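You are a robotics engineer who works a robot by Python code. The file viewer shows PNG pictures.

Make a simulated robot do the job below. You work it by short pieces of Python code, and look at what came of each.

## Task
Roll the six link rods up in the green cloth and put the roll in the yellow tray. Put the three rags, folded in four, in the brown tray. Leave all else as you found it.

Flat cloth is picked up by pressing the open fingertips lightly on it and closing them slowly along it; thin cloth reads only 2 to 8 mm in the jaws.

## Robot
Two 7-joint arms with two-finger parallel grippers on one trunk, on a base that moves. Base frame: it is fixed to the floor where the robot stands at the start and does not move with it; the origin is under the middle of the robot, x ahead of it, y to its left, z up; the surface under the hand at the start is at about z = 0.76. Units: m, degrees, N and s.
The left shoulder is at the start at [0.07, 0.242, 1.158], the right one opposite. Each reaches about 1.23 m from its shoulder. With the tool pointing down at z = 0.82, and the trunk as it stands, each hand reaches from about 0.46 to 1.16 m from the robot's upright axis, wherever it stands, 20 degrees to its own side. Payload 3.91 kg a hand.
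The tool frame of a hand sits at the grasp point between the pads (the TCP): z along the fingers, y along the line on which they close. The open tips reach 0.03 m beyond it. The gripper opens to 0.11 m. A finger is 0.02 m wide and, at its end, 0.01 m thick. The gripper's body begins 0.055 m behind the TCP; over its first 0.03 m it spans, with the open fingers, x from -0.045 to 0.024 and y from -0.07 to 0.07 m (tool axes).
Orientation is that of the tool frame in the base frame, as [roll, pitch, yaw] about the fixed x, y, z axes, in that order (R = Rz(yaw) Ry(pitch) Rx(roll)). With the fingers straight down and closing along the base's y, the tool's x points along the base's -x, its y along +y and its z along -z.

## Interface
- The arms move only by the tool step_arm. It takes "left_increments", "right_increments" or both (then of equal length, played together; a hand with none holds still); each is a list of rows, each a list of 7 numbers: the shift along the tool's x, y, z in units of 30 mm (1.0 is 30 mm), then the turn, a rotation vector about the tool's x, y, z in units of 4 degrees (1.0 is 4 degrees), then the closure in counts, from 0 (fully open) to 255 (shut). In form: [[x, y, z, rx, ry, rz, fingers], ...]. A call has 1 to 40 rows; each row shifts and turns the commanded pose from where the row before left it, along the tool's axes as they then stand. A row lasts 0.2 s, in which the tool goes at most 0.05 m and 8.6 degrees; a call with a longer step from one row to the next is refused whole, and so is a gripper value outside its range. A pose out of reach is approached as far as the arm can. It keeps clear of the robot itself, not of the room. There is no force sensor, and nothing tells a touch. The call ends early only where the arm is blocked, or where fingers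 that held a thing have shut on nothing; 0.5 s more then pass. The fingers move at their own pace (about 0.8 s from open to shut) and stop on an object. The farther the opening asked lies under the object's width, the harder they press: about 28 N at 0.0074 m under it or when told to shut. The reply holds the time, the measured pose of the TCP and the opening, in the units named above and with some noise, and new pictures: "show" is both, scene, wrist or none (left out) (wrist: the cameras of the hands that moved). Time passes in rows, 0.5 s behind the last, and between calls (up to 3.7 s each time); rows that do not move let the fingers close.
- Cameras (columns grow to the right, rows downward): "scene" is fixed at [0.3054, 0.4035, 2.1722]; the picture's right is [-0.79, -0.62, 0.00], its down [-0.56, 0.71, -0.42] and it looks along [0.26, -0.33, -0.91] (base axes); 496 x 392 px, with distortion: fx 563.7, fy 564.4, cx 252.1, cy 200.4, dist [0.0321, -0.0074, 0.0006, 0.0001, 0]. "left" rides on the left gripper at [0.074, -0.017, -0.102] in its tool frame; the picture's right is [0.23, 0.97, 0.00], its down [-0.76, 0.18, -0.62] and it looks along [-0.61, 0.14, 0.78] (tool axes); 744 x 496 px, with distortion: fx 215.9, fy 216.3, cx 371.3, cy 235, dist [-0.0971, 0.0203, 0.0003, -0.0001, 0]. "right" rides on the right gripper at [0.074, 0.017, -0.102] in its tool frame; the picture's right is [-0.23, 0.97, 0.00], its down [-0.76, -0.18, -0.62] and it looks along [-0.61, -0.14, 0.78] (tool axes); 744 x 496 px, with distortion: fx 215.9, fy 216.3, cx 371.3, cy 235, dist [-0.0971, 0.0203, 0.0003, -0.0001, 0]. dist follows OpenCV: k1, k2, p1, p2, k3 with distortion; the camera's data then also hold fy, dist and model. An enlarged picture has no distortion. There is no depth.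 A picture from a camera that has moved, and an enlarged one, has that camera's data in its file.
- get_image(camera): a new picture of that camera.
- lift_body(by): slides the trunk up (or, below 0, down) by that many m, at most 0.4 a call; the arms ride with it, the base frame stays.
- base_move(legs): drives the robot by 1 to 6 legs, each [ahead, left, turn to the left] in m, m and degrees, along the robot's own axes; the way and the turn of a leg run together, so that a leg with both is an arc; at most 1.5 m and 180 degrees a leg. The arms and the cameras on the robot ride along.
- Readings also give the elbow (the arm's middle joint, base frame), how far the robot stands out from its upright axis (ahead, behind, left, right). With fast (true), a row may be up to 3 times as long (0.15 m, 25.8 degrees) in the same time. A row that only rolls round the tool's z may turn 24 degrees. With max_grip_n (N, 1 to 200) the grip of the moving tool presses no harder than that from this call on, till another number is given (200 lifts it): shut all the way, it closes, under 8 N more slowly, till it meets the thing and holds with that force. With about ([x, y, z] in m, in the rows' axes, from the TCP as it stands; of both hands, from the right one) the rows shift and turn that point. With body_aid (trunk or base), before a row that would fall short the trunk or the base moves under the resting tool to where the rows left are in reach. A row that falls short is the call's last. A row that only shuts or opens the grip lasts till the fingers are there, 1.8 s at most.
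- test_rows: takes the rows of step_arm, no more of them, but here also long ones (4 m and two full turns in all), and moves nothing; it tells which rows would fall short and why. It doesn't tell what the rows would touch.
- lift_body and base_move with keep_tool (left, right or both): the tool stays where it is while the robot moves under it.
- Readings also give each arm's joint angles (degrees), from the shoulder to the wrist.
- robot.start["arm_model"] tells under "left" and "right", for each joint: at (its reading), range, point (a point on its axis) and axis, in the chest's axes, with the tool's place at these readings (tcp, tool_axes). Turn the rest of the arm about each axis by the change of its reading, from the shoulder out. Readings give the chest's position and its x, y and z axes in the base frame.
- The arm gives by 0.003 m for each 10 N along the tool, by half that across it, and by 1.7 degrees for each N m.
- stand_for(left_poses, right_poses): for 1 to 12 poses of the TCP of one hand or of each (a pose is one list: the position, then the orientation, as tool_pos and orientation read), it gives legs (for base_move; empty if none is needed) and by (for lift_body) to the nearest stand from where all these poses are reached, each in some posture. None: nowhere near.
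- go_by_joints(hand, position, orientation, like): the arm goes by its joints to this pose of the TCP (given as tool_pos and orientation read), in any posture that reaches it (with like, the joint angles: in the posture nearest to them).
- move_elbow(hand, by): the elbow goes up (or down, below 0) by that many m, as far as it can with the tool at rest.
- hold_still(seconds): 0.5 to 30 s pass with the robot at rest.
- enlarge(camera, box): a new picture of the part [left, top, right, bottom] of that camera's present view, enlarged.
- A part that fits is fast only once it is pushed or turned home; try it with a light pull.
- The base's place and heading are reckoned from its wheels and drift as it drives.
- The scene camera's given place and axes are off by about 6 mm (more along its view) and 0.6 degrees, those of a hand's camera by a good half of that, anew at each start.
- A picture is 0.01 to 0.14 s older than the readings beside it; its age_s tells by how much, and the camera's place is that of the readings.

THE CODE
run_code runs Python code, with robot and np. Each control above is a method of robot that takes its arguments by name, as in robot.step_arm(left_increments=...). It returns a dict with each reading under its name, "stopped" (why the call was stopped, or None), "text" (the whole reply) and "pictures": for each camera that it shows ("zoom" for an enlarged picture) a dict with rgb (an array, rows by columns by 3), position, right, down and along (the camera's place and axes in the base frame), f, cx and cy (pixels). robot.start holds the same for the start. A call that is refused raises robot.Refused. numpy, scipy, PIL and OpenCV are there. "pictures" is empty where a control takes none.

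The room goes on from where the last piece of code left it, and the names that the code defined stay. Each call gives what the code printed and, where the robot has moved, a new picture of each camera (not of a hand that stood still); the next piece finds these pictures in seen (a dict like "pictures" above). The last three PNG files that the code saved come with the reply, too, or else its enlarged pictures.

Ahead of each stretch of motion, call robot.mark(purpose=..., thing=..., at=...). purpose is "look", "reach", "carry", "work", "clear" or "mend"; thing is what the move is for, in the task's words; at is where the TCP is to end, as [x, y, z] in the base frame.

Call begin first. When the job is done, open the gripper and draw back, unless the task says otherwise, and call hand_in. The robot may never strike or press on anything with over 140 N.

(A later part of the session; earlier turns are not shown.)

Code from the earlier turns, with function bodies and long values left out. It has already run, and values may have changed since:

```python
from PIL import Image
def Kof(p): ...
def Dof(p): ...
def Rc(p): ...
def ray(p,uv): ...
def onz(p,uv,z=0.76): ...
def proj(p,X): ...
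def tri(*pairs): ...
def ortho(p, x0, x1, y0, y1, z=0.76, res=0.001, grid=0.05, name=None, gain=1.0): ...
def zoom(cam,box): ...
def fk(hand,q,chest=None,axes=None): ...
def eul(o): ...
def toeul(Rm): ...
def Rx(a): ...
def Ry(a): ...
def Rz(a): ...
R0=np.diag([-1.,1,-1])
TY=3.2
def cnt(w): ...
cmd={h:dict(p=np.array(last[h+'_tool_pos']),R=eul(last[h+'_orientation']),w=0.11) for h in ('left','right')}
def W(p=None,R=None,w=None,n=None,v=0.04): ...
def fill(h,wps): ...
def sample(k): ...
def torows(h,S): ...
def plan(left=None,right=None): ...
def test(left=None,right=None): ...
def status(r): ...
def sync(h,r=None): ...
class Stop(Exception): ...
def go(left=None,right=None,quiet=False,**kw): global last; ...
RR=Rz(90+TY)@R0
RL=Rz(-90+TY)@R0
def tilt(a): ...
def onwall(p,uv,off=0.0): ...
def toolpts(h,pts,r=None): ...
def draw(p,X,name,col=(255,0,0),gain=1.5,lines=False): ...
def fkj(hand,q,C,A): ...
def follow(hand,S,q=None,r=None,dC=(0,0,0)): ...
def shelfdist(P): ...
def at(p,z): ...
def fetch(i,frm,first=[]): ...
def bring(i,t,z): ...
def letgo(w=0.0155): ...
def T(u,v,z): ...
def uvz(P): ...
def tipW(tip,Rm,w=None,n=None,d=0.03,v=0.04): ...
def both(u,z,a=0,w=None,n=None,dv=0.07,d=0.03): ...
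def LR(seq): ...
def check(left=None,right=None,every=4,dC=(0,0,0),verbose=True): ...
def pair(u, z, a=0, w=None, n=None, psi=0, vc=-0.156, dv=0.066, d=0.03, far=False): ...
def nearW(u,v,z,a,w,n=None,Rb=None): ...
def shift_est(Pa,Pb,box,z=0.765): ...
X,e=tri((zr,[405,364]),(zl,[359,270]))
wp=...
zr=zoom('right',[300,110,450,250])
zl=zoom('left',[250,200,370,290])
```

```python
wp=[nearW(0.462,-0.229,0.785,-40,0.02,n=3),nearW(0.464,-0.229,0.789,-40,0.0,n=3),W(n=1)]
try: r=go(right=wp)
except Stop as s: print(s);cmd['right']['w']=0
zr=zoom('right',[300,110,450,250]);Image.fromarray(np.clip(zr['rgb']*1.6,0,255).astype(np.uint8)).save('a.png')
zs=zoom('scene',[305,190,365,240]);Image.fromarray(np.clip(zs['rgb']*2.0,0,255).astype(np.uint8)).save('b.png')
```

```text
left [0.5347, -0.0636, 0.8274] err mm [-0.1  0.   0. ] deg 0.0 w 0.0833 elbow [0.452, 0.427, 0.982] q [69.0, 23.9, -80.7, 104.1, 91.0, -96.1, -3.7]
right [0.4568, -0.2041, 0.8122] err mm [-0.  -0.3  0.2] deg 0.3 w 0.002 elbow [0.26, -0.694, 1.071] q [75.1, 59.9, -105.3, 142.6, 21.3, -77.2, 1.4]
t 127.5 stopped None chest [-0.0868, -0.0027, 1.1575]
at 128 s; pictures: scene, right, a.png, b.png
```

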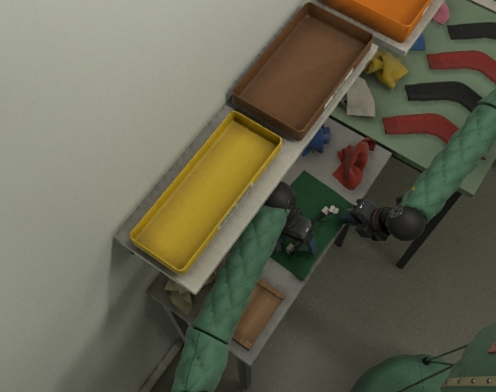

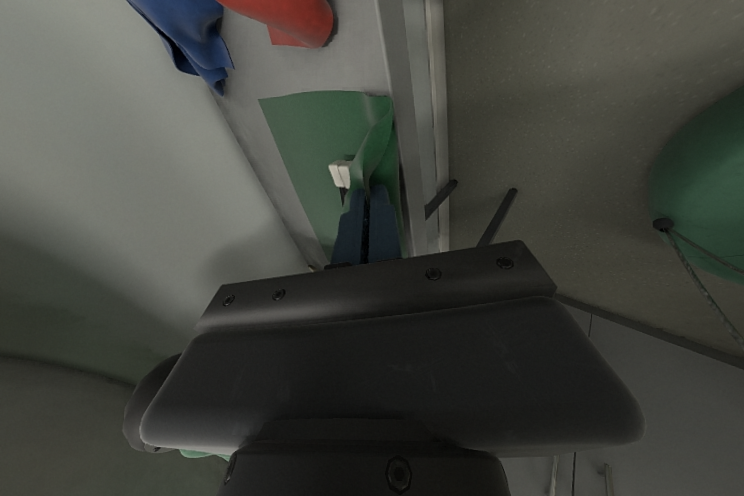

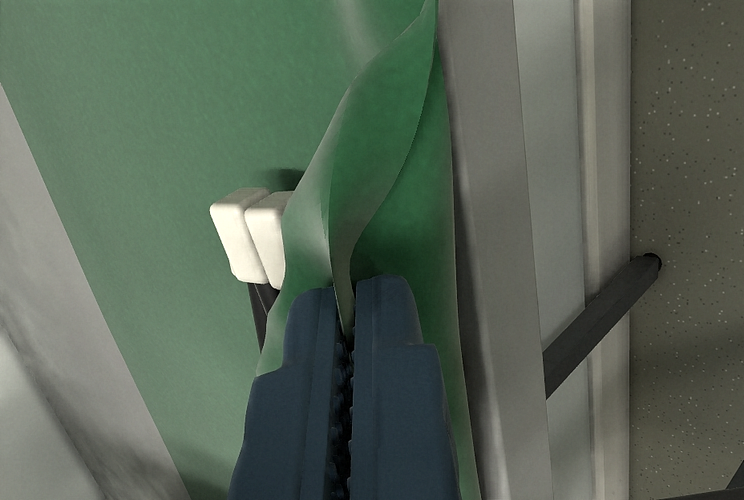

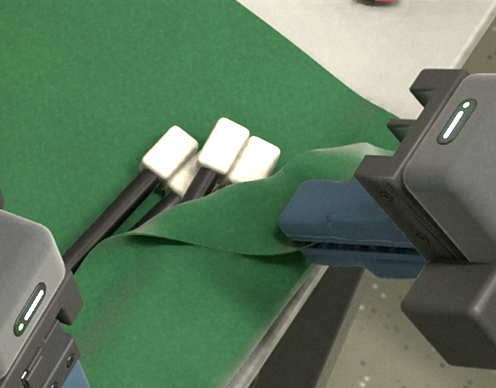

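```python
def tp(u,v,z,a,w=None,n=None,Rb=None,yaw=0): return tipW(T(u,v,z),Rz(yaw)@tilt(a)@(RR if Rb is None else Rb),w,n)
wp=[tp(0.471,-0.243,0.805,-22,0,n=4),tp(0.492,-0.266,0.806,5,0,n=5),tp(0.511,-0.283,0.787,35,0,n=5)]
check(right=wp,every=30)
r=go(right=wp)
zr=zoom('right',[250,100,470,270]);Image.fromarray(np.clip(zr['rgb']*1.6,0,255).astype(np.uint8)).save('a.png')
zs=zoom('scene',[295,180,365,245]);Image.fromarray(np.clip(zs['rgb']*2.0,0,255).astype(np.uint8)).save('b.png')
```

```text
right rows 14 shelf 0.042@10 wall 0.092@13 table 0.056@13 maxerr 0.000
   0 [ 0.46  -0.207  0.819] el [ 0.268 -0.696  1.078] wr [ 0.35  -0.213  0.974] q [  77.   59. -104.  141.   30.  -77.   -1.] e 0.000 sh 0.212 wall 0.303
   13 [ 0.543 -0.253  0.812] el [ 0.356 -0.628  1.103] wr [ 0.652 -0.247  0.967] q [  83.   48. -102.  103.  109.  -97.  -39.] e 0.000 sh 0.052 wall 0.092
left [0.5349, -0.0638, 0.8272] err mm [ 0.1 -0.2 -0.2] deg 0.1 w 0.0833 elbow [0.452, 0.427, 0.982] q [69.0, 24.0, -80.8, 104.3, 91.0, -96.1, -3.5]
right [0.543, -0.2531, 0.8114] err mm [-0.2 -0.  -0.2] deg 0.2 w 0.002 elbow [0.349, -0.629, 1.11] q [83.9, 49.1, -102.0, 104.9, 109.0, -96.2, -38.2]
t 130.8 stopped None chest [-0.0847, -0.0024, 1.1579]
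at 131 s; pictures: scene, right, a.png, b.png
```

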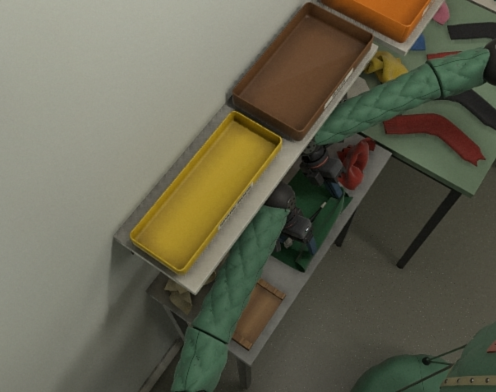

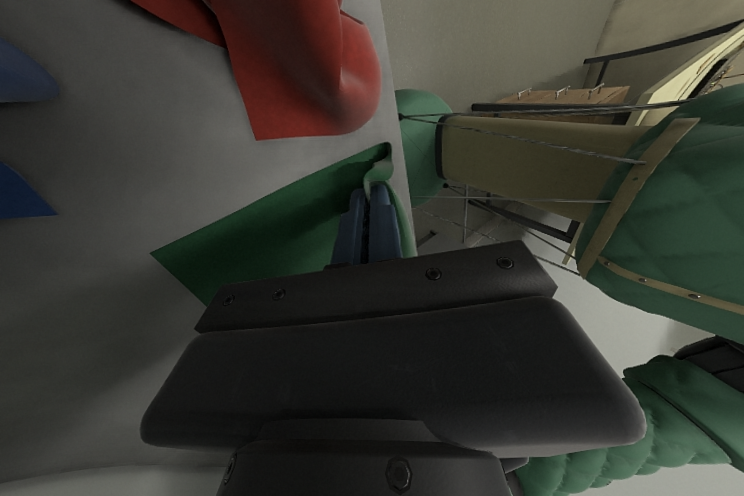

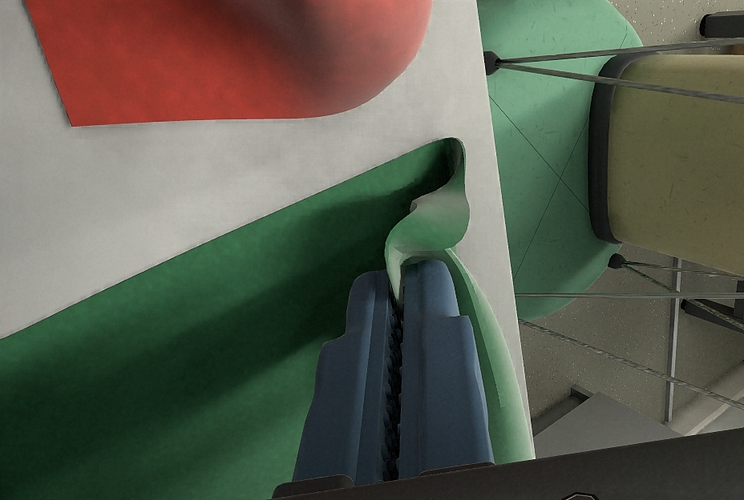

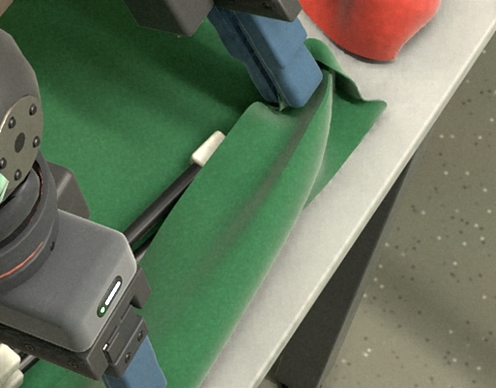

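```python
def show(p,name,gain=1.6): Image.fromarray(np.clip(p['rgb']*gain,0,255).astype(np.uint8)).save(name)
zl=zoom('left',[280,60,600,290]);show(zl,'a.png')
zs=zoom('scene',[250,180,365,290]);show(zs,'b.png',2.0)
```

```text
at 131 s; pictures: a.png, b.png
```

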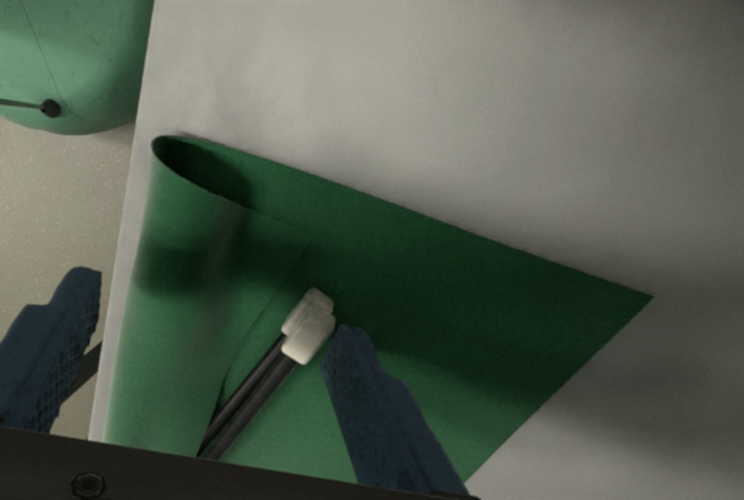

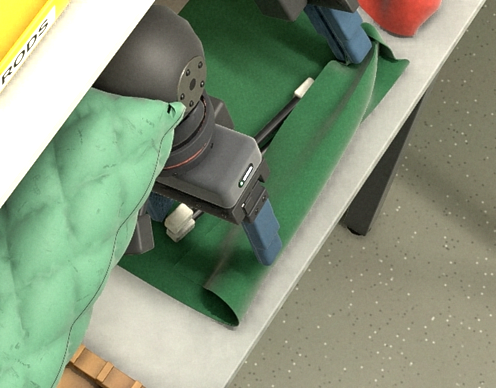

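```python
zl=zoom('left',[310,90,450,280]);show(zl,'a.png',2.6)
zs=zoom('scene',[268,225,328,282]);show(zs,'b.png',2.6)
PL=robot.get_image(camera='left')['pictures']['left']
ortho(PL,0.44,0.68,-0.16,0.04,z=0.763,res=0.0004,gain=2.6,grid=0.02,name='c.png')
```

```text
at 131 s; pictures: a.png, b.png, c.png
```

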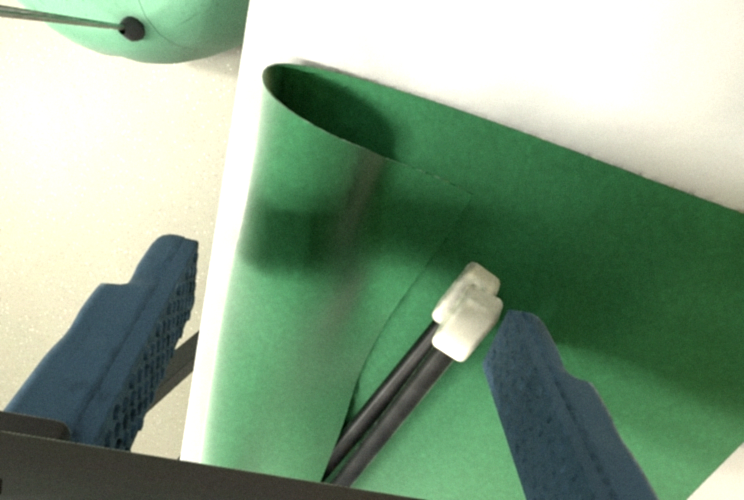

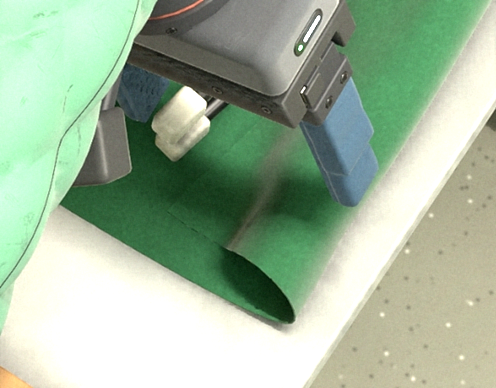

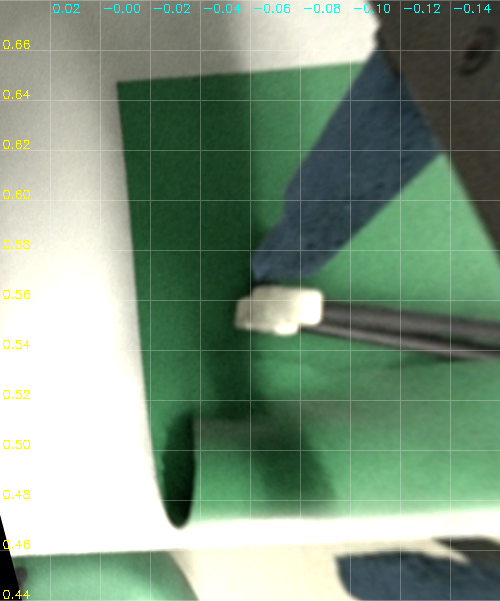

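```python
print('corner',uvz(onz(zl,[[470,195],[385,157],[400,300],[365,365]],0.7625)))
print('block',uvz(onz(zl,[[478,268],[440,315],[468,335]],0.775)))
RD=Rz(TY)@R0
sync('left')
G=0.032
robot.mark(purpose='mend',thing='green cloth',at=T(0.522,-0.086,0.792).tolist())
wp=[tipW(T(0.52,-0.085,0.822),Rz(25)@tilt(10)@RL,0.06,n=4),tipW(T(0.521,-0.085,0.805),RD,G,n=9),tipW(T(0.521,-0.085,0.772),RD,G,n=3)]
check(left=wp,every=30)
r=go(left=wp)
zl=zoom('left',[280,110,480,270]);show(zl,'a.png',2.6)
```

```text
corner [[ 0.5374 -0.0667  0.7625]
 [ 0.5094 -0.0661  0.7625]
 [ 0.5298 -0.1076  0.7625]
 [ 0.5267 -0.1387  0.7625]]
block [[ 0.5486 -0.0812  0.775 ]
 [ 0.5444 -0.1001  0.775 ]
 [ 0.555  -0.1025  0.775 ]]
left rows 16 shelf 0.023@3 wall 0.144@0 table 0.097@15 maxerr 0.000
   0 [ 0.533 -0.06   0.836] el [0.452 0.431 0.985] wr [ 0.589 -0.049  1.017] q [ 69.  25. -81. 105.  89. -95.   2.] e 0.000 sh 0.041 wall 0.144
   15 [ 0.525 -0.056  0.802] el [0.439 0.436 0.957] wr [ 0.525 -0.056  0.992] q [ 66.  25. -82. 112.  69. -96.  87.] e 0.000 sh 0.079 wall 0.208
left [0.5247, -0.0556, 0.8022] err mm [-0.2  0.2  0.2] deg 0.3 w 0.032 elbow [0.437, 0.438, 0.957] q [65.8, 25.3, -81.3, 113.0, 68.4, -96.4, 88.3]
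right [0.5429, -0.2529, 0.8117] err mm [-0.3  0.2  0.1] deg 0.2 w 0.002 elbow [0.349, -0.629, 1.11] q [83.9, 49.1, -102.0, 104.9, 108.9, -96.1, -38.2]
t 134.4 stopped None chest [-0.0854, -0.0023, 1.1577]
at 134 s; pictures: scene, left, a.png
```

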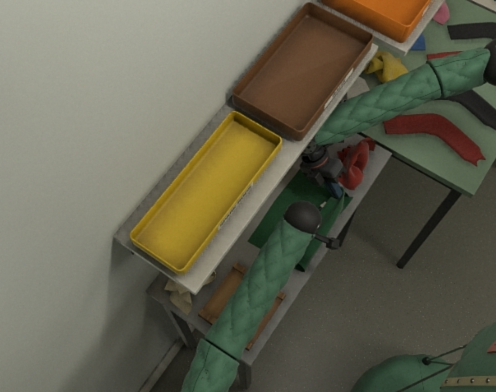

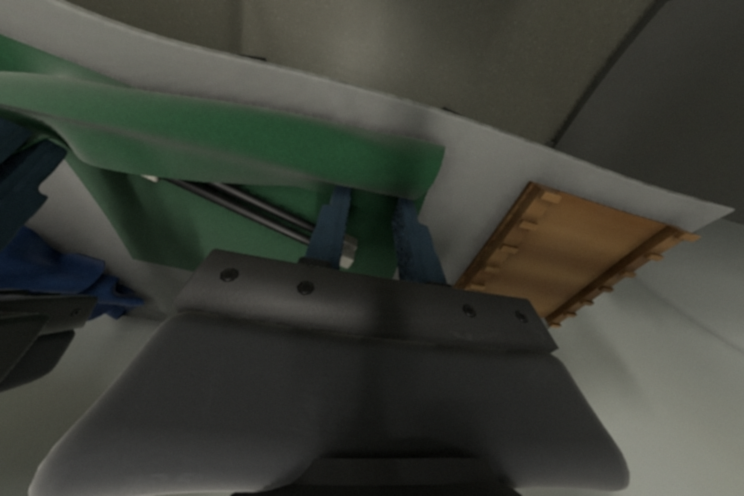

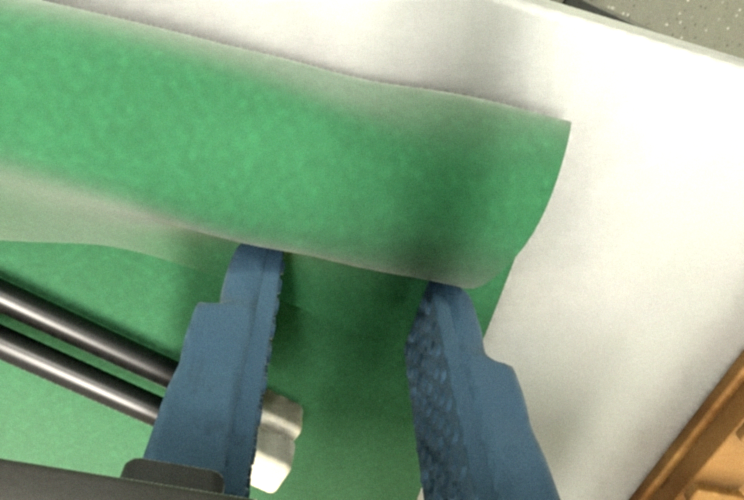

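```python
print('edge',uvz(onz(zl,[[295,305],[150,258],[10,242]],0.7625)),'side',uvz(onz(zl,[[490,320]],0.7605)))
r=go(left=[tipW(T(0.5225,-0.086,0.764),RD,G,n=2),tipW(T(0.5225,-0.086,0.761),RD,G,n=1),W(n=1)])
try: r=go(left=[tipW(T(0.5225,-0.088,0.761),RD,0.0,n=7),W(n=1)],max_grip_n=20)
except Stop as s: print(s);cmd['left']['w']=0
zl=zoom('left',[280,110,480,270]);show(zl,'a.png',2.2)
zs=zoom('scene',[268,225,328,282]);show(zs,'b.png',2.6)
```

```text
edge [[ 0.5323 -0.0956  0.7625]
 [ 0.5274 -0.1323  0.7625]
 [ 0.5307 -0.1649  0.7625]] side [[ 0.5263 -0.0445  0.7605]]
left [0.5262, -0.0564, 0.7923] err mm [-0.3  0.3  1.3] deg 0.2 w 0.032 elbow [0.435, 0.438, 0.952] q [65.2, 25.2, -81.7, 112.3, 67.7, -95.8, 87.9]
right [0.5427, -0.2529, 0.8118] err mm [-0.5  0.2  0.2] deg 0.2 w 0.002 elbow [0.349, -0.629, 1.11] q [83.9, 49.1, -102.0, 104.8, 108.9, -96.1, -38.2]
t 135.4 stopped None chest [-0.0858, -0.0023, 1.1578]
left [0.5263, -0.0587, 0.7919] err mm [-0.3 -0.   0.9] deg 0.4 w 0.002 elbow [0.436, 0.4349, 0.951] q [65.2, 24.9, -81.8, 112.2, 67.5, -96.0, 88.1]
right [0.5428, -0.253, 0.8117] err mm [-0.4  0.1  0.1] deg 0.2 w 0.002 elbow [0.35, -0.629, 1.11] q [83.9, 49.1, -102.0, 104.8, 108.9, -96.2, -38.2]
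t 137.9 stopped None chest [-0.0857, -0.0024, 1.1578]
at 138 s; pictures: scene, left, a.png, b.png
```

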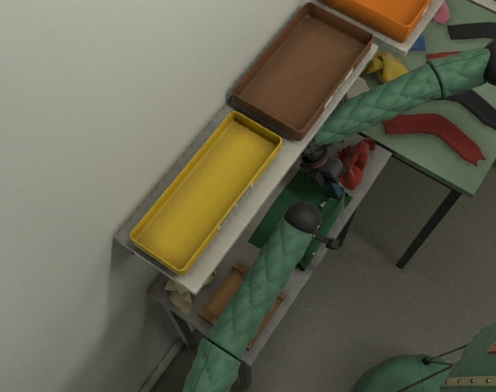

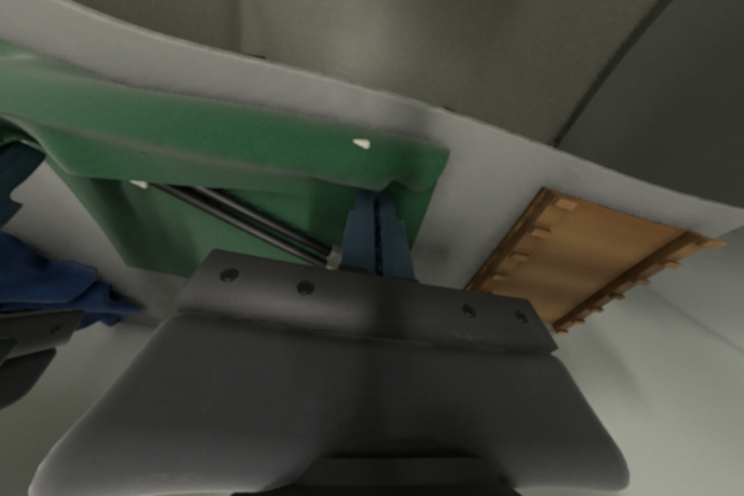

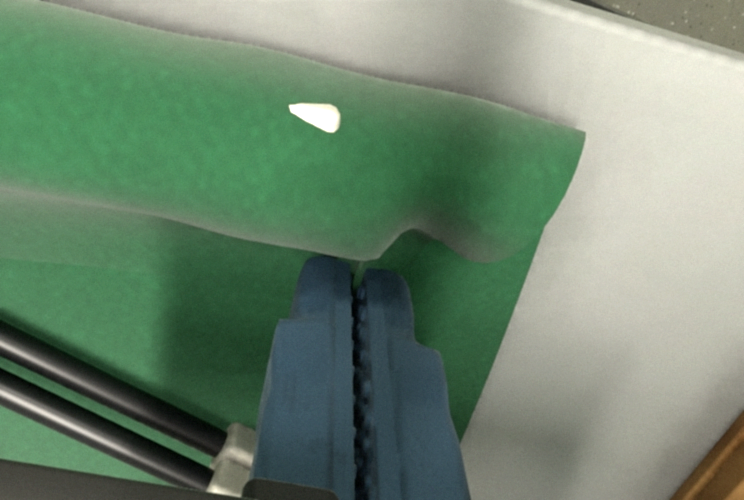

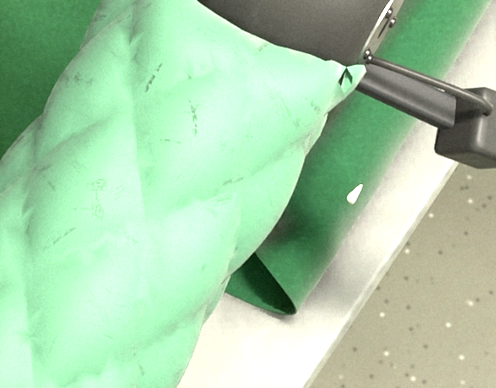

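```python
sync('right')
L_=[tipW(T(0.516,-0.085,0.785),RD,0,n=3),tipW(T(0.495,-0.083,0.814),RD,0,n=5)]
R__=[tp(0.508,-0.283,0.797,28,0,n=3),tp(0.492,-0.283,0.812,8,0,n=5)]
check(left=L_,right=R__,verbose=False)
r=go(left=L_,right=R__)
zr=zoom('right',[230,100,450,290]);show(zr,'a.png',2.0)
zs=zoom('scene',[250,180,365,290]);show(zs,'b.png',2.0)
```

```text
left rows 8 shelf 0.060@6 wall 0.208@0 table 0.095@0 maxerr 0.000
right rows 8 shelf 0.039@5 wall 0.100@0 table 0.064@0 maxerr 0.000
left [0.4984, -0.0546, 0.8446] err mm [-0.5  0.6  0.6] deg 0.4 w 0.002 elbow [0.442, 0.441, 0.974] q [67.4, 25.5, -80.0, 117.3, 71.0, -99.1, 92.0]
right [0.5114, -0.2541, 0.8419] err mm [0.2 0.8 0.2] deg 0.4 w 0.002 elbow [0.292, -0.679, 1.135] q [86.4, 57.3, -100.8, 121.9, 87.7, -83.4, -28.7]
t 140.0 stopped None chest [-0.0867, -0.0027, 1.161]
at 140 s; pictures: scene, right, left, a.png, b.png
```

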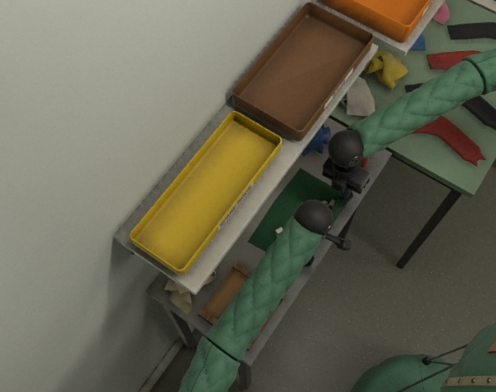

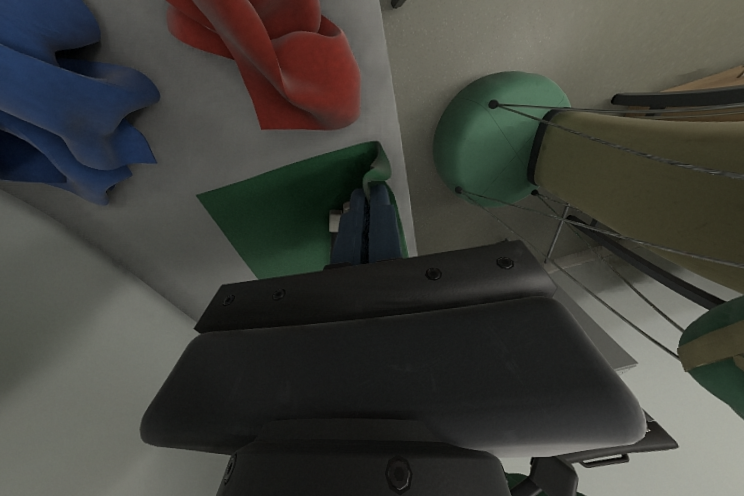

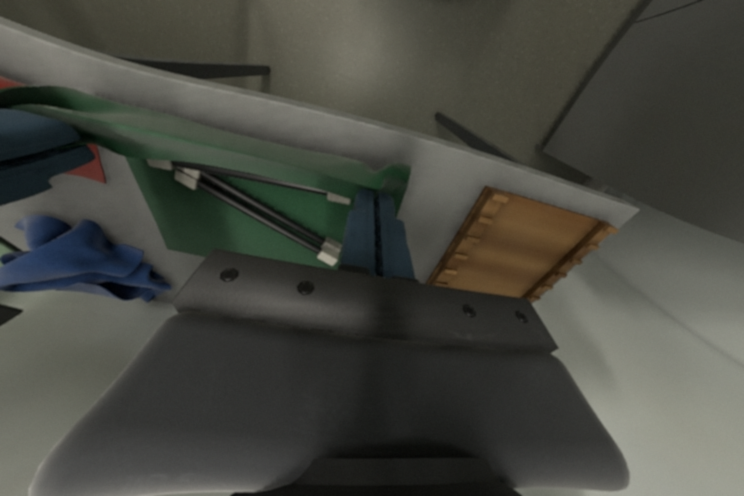

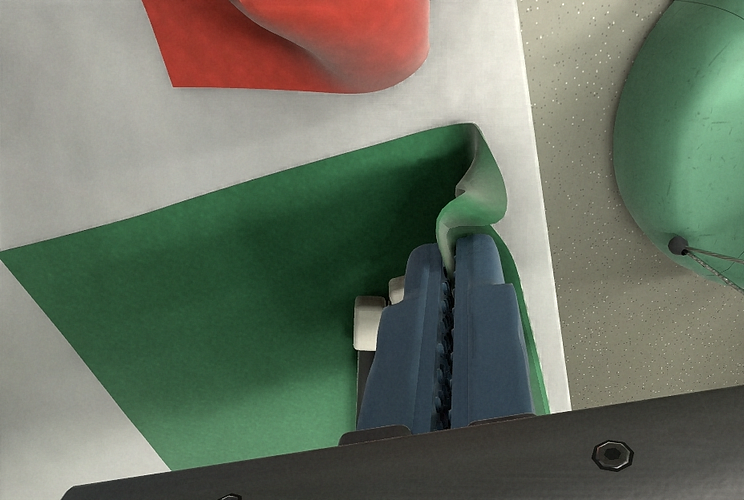

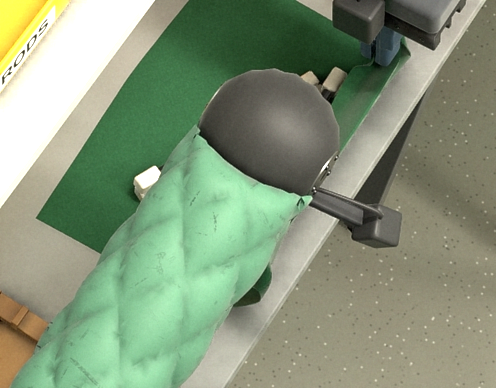

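```python
zl=zoom('left',[120,120,380,290]);show(zl,'a.png',2.0)
ortho(zl,0.46,0.60,-0.26,-0.02,z=0.772,res=0.0003,gain=2.2,grid=0.02,name='b.png')
zs=zoom('scene',[305,190,350,225]);show(zs,'c.png',2.4)
```

```text
at 140 s; pictures: a.png, b.png, c.png
```

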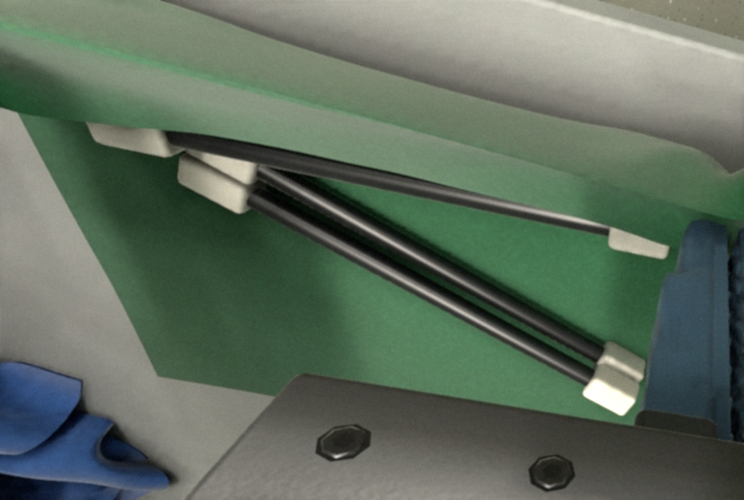

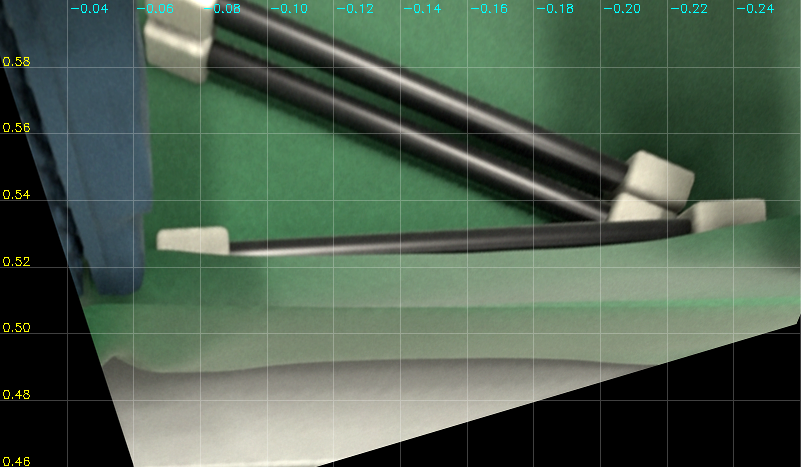

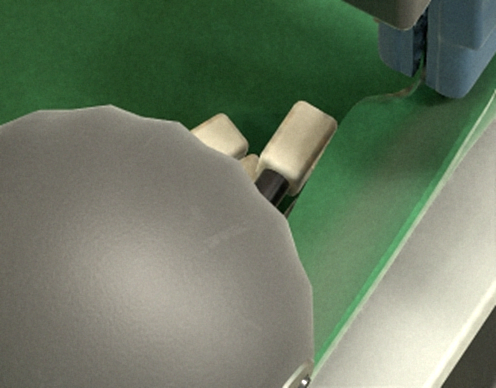

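```python
robot.mark(purpose='mend',thing='green cloth',at=T(0.425,-0.083,0.81).tolist())
L_=[tipW(T(0.465,-0.083,0.812),tilt(-4)@RD,0,n=3),tipW(T(0.438,-0.082,0.797),tilt(-8)@RD,0,n=3),tipW(T(0.424,-0.082,0.778),tilt(-10)@RD,0,n=3)]
R__=[tp(0.463,-0.284,0.812,-4,0,n=3),tp(0.437,-0.286,0.797,-14,0,n=3),tp(0.424,-0.287,0.78,-20,0,n=3)]
check(left=L_,right=R__,verbose=False)
r=go(left=L_,right=R__,quiet=True)
L_=[W(w=0.036,n=3),tipW(T(0.43,-0.085,0.815),tilt(-8)@RD,0.036,n=3),tipW(T(0.56,-0.15,0.82),RD,0.036,n=6)]
check(left=L_,verbose=False)
r=go(left=L_)
zl=zoom('left',[170,40,520,290]);show(zl,'a.png',1.8)
zr=zoom('right',[230,100,450,290]);show(zr,'b.png',2.0)
ortho(zl,0.42,0.62,-0.28,-0.0,z=0.772,res=0.0004,gain=2.0,grid=0.02,name='c.png')
```

```text
left rows 9 shelf 0.073@0 wall 0.248@0 table 0.110@8 maxerr 0.000
right rows 9 shelf 0.061@0 wall 0.216@0 table 0.124@8 maxerr 0.000
left rows 12 shelf 0.020@11 wall 0.169@11 table 0.110@0 maxerr 0.000
left [0.567, -0.1171, 0.8507] err mm [-0.5  1.4  0.7] deg 0.2 w 0.036 elbow [0.469, 0.374, 0.982] q [69.6, 18.1, -79.1, 104.9, 71.9, -98.6, 87.0]
right [0.4293, -0.263, 0.8094] err mm [0.2 0.5 1.2] deg 0.4 w 0.002 elbow [0.21, -0.728, 1.11] q [80.8, 67.1, -105.5, 141.1, 48.2, -73.4, -11.9]
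t 146.0 stopped None chest [-0.0872, -0.0034, 1.1576]
at 146 s; pictures: scene, right, left, a.png, b.png, c.png
```

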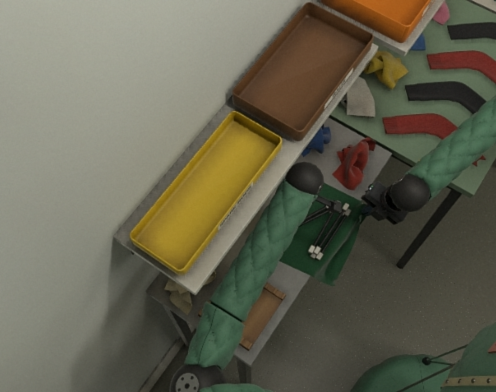

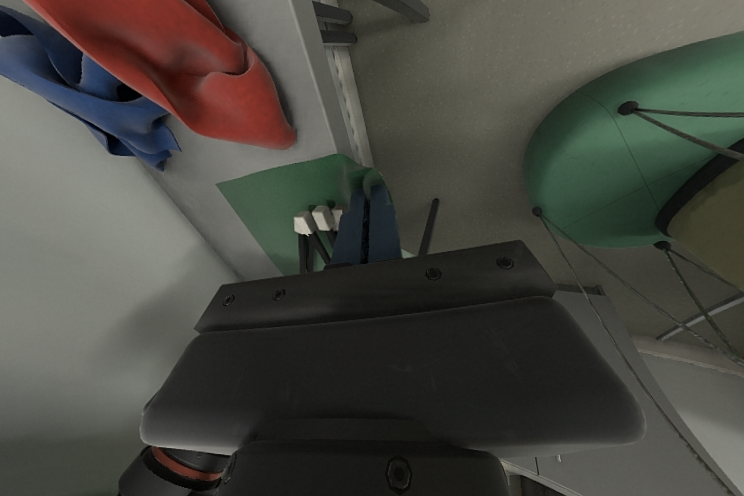

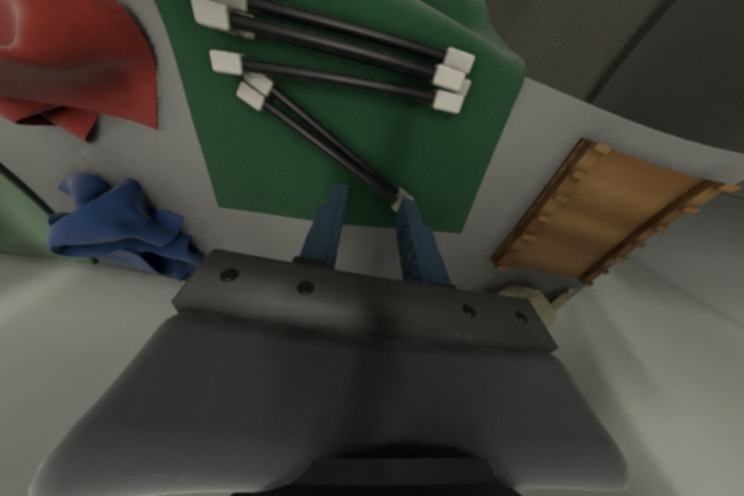

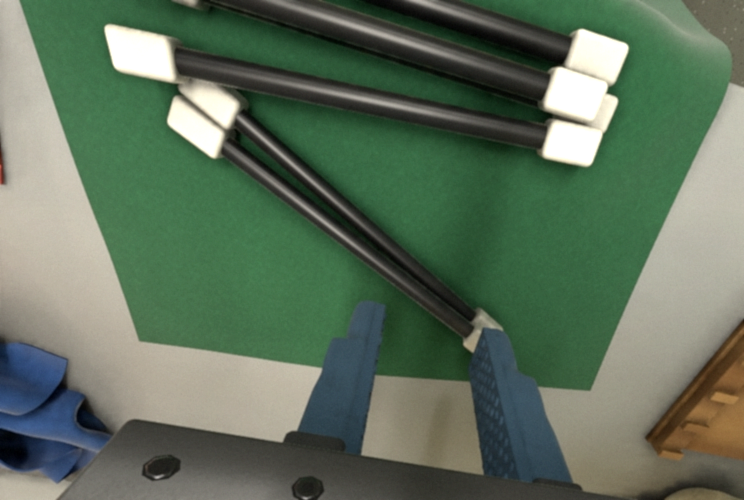

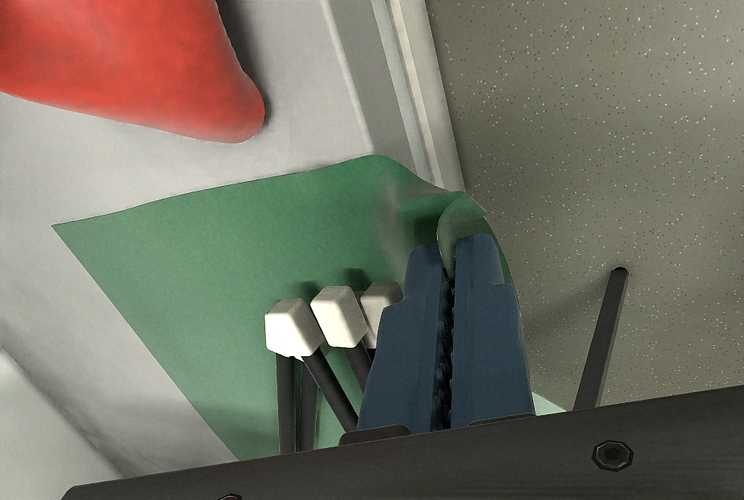

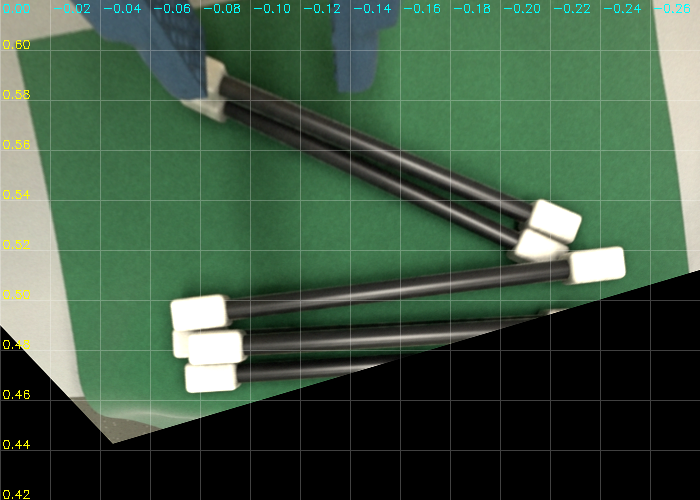

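```python
print('far edge',uvz(onz(zl,[[139,341],[330,368],[591,389]],0.7605)))
print('pair',uvz(onz(zl,[[195,125],[350,245],[480,335]],0.77)))
print('rear rod',uvz(onz(zl,[[598,55]],0.773)))
zs=zoom('scene',[290,190,365,290]);show(zs,'a.png',2.0)
ortho(zs,0.42,0.62,-0.28,-0.0,z=0.772,res=0.0004,gain=2.0,grid=0.02,name='b.png')
```

```text
far edge [[ 0.6353 -0.3017  0.7605]
 [ 0.6292 -0.1932  0.7605]
 [ 0.6078 -0.031   0.7605]]
pair [[ 0.518  -0.2523  0.77  ]
 [ 0.55   -0.1883  0.77  ]
 [ 0.5817 -0.1145  0.77  ]]
rear rod [[ 0.4633 -0.1101  0.773 ]]
at 146 s; pictures: a.png, b.png
```

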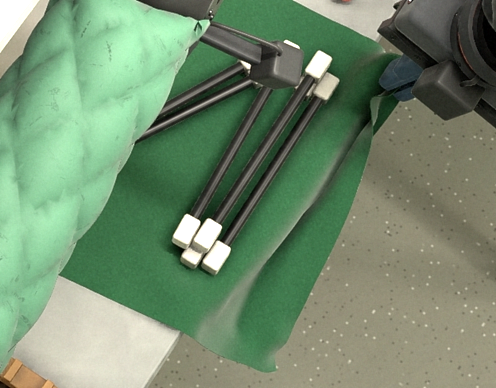

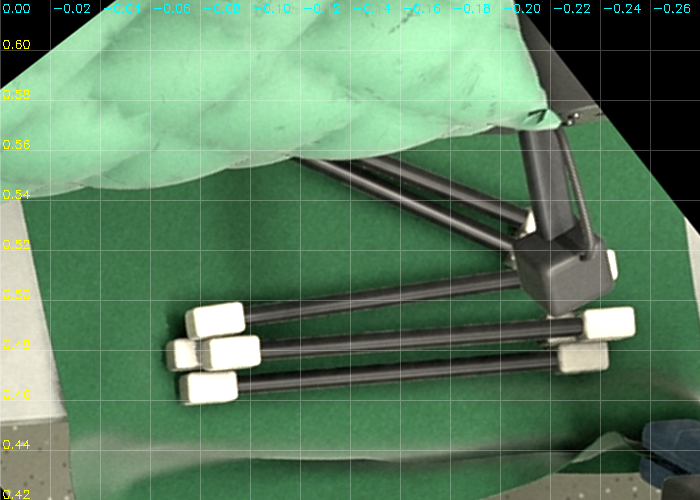

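```python
robot.mark(purpose='mend',thing='green cloth',at=T(0.68,-0.17,0.79).tolist())
sync('left');sync('right')
Rd=Rz(4)@RD
L_=[tipW(T(0.606,-0.172,0.785),Rd,0.06,n=4),tipW(T(0.609,-0.174,0.765),Rd,0.06,n=2),tipW(T(0.609,-0.174,0.759),Rd,0.06,n=2)]
check(left=L_+[tipW(T(0.68,-0.165,0.759),RD)],verbose=False)
r=go(left=L_,quiet=True)
r=go(left=[tipW(T(0.645,-0.17,0.759),Rz(2)@RD,0.06,n=6)],right=[tp(0.455,-0.286,0.778,-15,0,n=6)])
zs=zoom('scene',[280,180,365,290]);show(zs,'a.png',2.0)
```

```text
left rows 10 shelf 0.026@0 wall 0.049@9 table 0.084@7 maxerr 0.000
left [0.654, -0.1351, 0.7911] err mm [ 0.5 -1.4  2.1] deg 0.2 w 0.06 elbow [0.473, 0.337, 0.968] q [68.5, 14.1, -80.5, 90.2, 68.6, -93.6, 79.1]
right [0.4626, -0.2611, 0.8057] err mm [ 0.1 -0.5 -1.3] deg 0.3 w 0.002 elbow [0.233, -0.716, 1.116] q [83.0, 64.4, -105.3, 135.7, 56.8, -72.5, -15.6]
t 149.5 stopped None chest [-0.0871, -0.0038, 1.157]
at 150 s; pictures: scene, right, left, a.png
```

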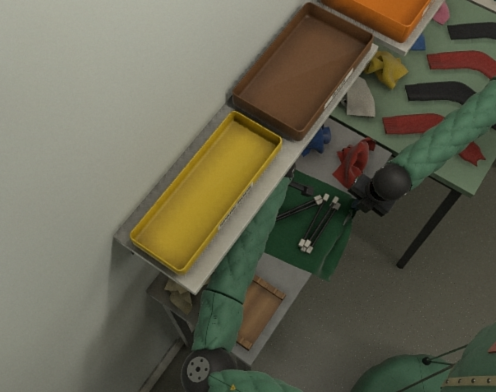

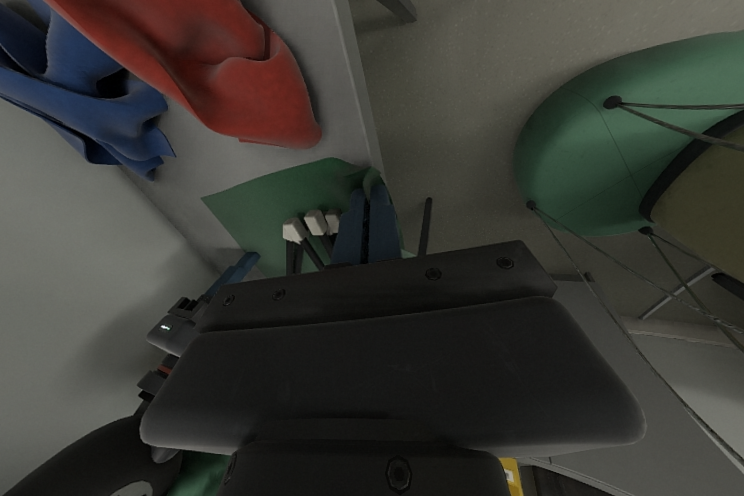

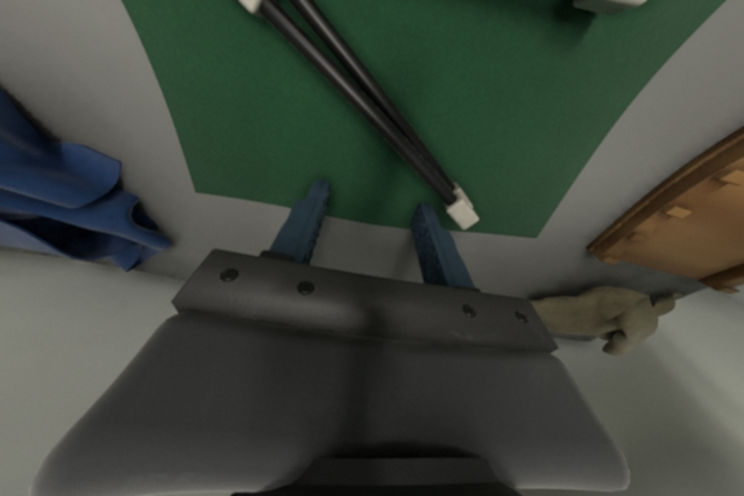

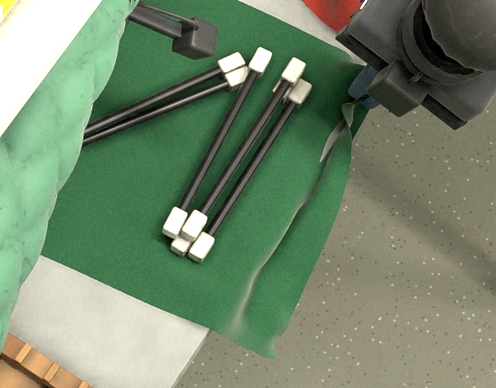

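```python
zl=zoom('left',[400,140,520,250]);show(zl,'a.png',2.0)
zr=zoom('right',[260,195,360,290]);show(zr,'b.png',2.0)
zs=zoom('scene',[300,185,345,220]);show(zs,'c.png',2.0)
PL=robot.get_image(camera='left')['pictures']['left']
print(uvz(onz(PL,[[462,214],[455,192],[250,2]],0.772)),uvz(onz(PL,[[195,191],[536,237]],0.7605)))
```

```text
[[ 0.6321 -0.1116  0.772 ]
 [ 0.6185 -0.1245  0.772 ]
 [ 0.5606 -0.2471  0.772 ]] [[ 0.6691 -0.2972  0.7605]
 [ 0.6405 -0.0292  0.7605]]
at 150 s; pictures: a.png, b.png, c.png
```

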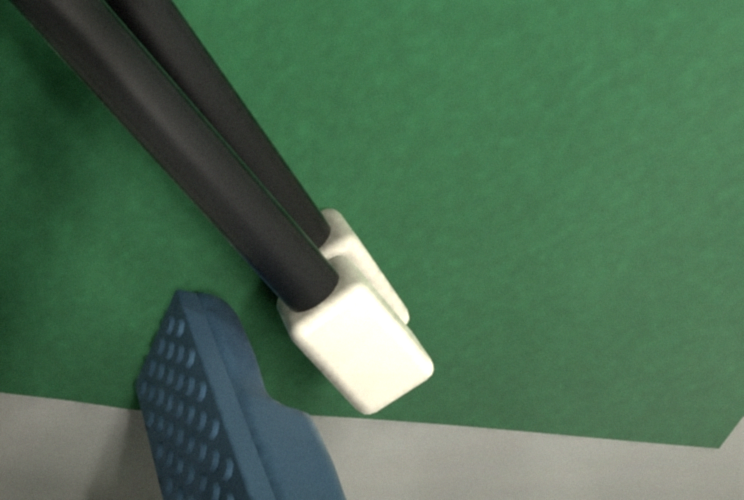

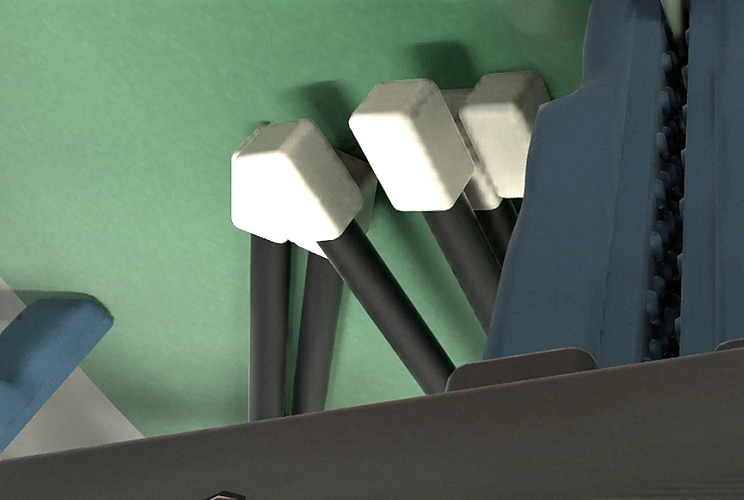

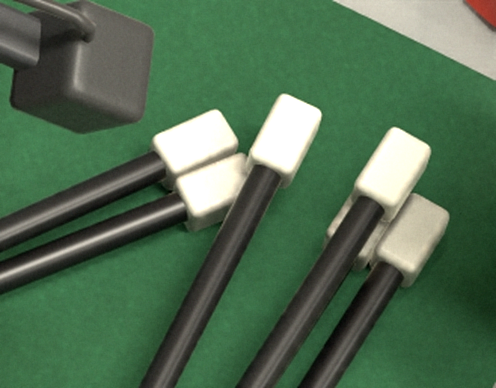

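```python
L_=[tipW(T(0.68,-0.17,0.7592),tilt(-4)@Rz(-1)@RD,0.06,n=5),tipW(T(0.715,-0.17,0.7597),tilt(-8)@Rz(-4)@RD,0.06,n=5)]
R__=[tp(0.478,-0.288,0.776,-15,0,n=5),tp(0.502,-0.288,0.773,-20,0,n=5)]
check(left=L_,right=R__,verbose=False)
r=go(left=L_,right=R__)
zs=zoom('scene',[255,160,355,280]);show(zs,'a.png',2.0)
ortho(zs,0.44,0.70,-0.30,0.02,z=0.772,res=0.0004,gain=2.0,grid=0.02,name='b.png')
```

```text
left rows 10 shelf 0.067@9 wall 0.024@9 table 0.080@9 maxerr 0.000
right rows 10 shelf 0.147@5 wall 0.237@9 table 0.116@4 maxerr 0.000
left [0.7194, -0.1317, 0.7921] err mm [ 0.2 -1.6  2.7] deg 0.3 w 0.06 elbow [0.481, 0.329, 0.988] q [70.8, 13.2, -82.1, 84.7, 63.1, -88.4, 69.1]
right [0.5075, -0.2608, 0.7998] err mm [ 0.5 -0.7 -1.4] deg 0.4 w 0.002 elbow [0.246, -0.708, 1.111] q [81.9, 62.8, -104.3, 131.7, 52.6, -70.1, -16.1]
t 152.4 stopped None chest [-0.0867, -0.0037, 1.1583]
at 152 s; pictures: scene, right, left, a.png, b.png
```

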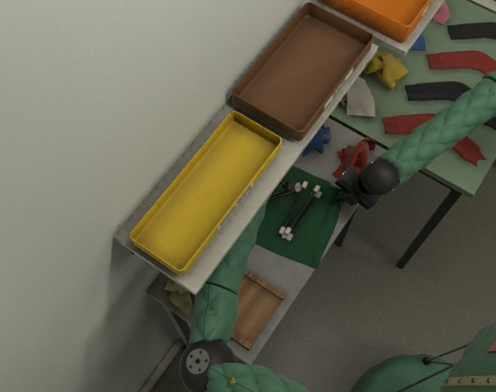

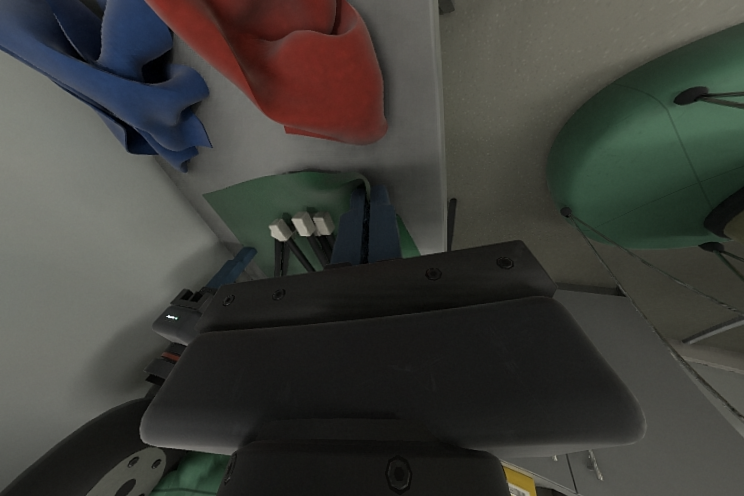

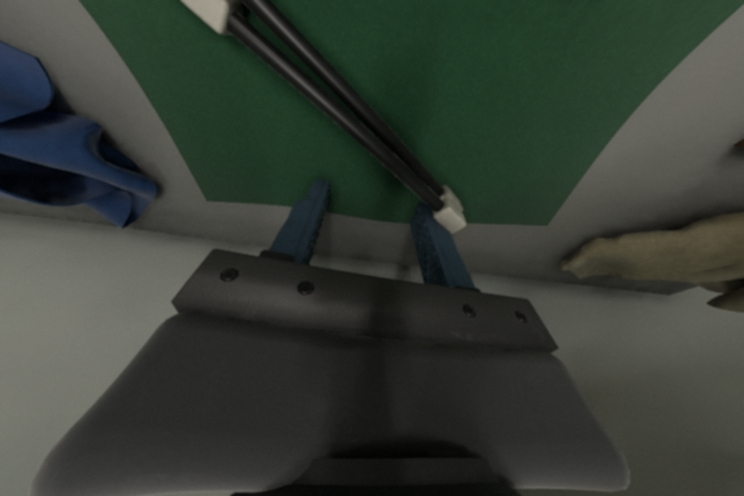

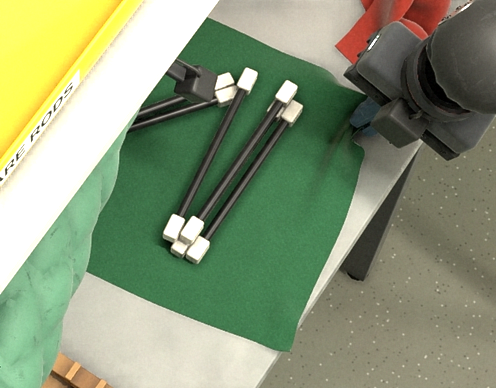

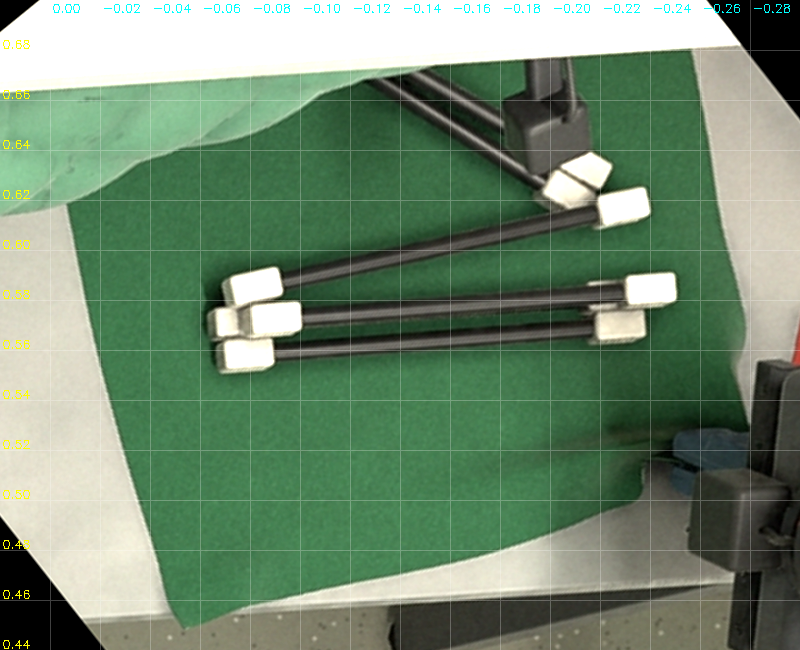

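```python
robot.mark(purpose='mend',thing='link rod',at=T(0.57,-0.2,0.85).tolist())
L_=[tipW(T(0.712,-0.17,0.795),tilt(-8)@Rz(-4)@RD,0.06,n=3),tipW(T(0.69,-0.11,0.81),tilt(-6)@RD,0.04,n=4),tipW(T(0.665,-0.045,0.79),RD,0.03,n=4)]
R__=[tp(0.497,-0.29,0.773,-20,0.022,n=3),tp(0.49,-0.28,0.81,-12,0.03,n=4),tp(0.555,-0.215,0.815,0,0.034,n=4)]
check(left=L_,right=R__,verbose=False)
r=go(left=L_,right=R__)
PL=robot.get_image(camera='left')['pictures']['left'];PR=robot.get_image(camera='right')['pictures']['right']
zr=zoom('right',[150,50,500,290]);show(zr,'a.png',1.8)
ortho(PR,0.44,0.78,-0.33,0.02,z=0.772,res=0.0005,gain=1.8,grid=0.02,name='b.png')
ortho(PL,0.5,0.78,-0.33,0.08,z=0.761,res=0.0005,gain=2.0,grid=0.02,name='c.png')
```

```text
left rows 11 shelf 0.029@6 wall 0.024@0 table 0.094@0 maxerr 0.000
right rows 11 shelf 0.026@10 wall 0.151@10 table 0.117@0 maxerr 0.000
left [0.6682, -0.0075, 0.819] err mm [ 1.7  0.3 -1. ] deg 0.4 w 0.0298 elbow [0.447, 0.448, 0.995] q [70.1, 26.4, -79.3, 97.8, 71.7, -93.4, 72.4]
right [0.567, -0.184, 0.8438] err mm [ 0.9 -0.3 -1.2] deg 0.3 w 0.0338 elbow [0.351, -0.63, 1.135] q [87.5, 49.4, -100.7, 118.2, 82.1, -79.3, -23.6]
t 155.6 stopped None chest [-0.085, -0.0016, 1.1582]
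at 156 s; pictures: scene, right, left, a.png, b.png, c.png
```

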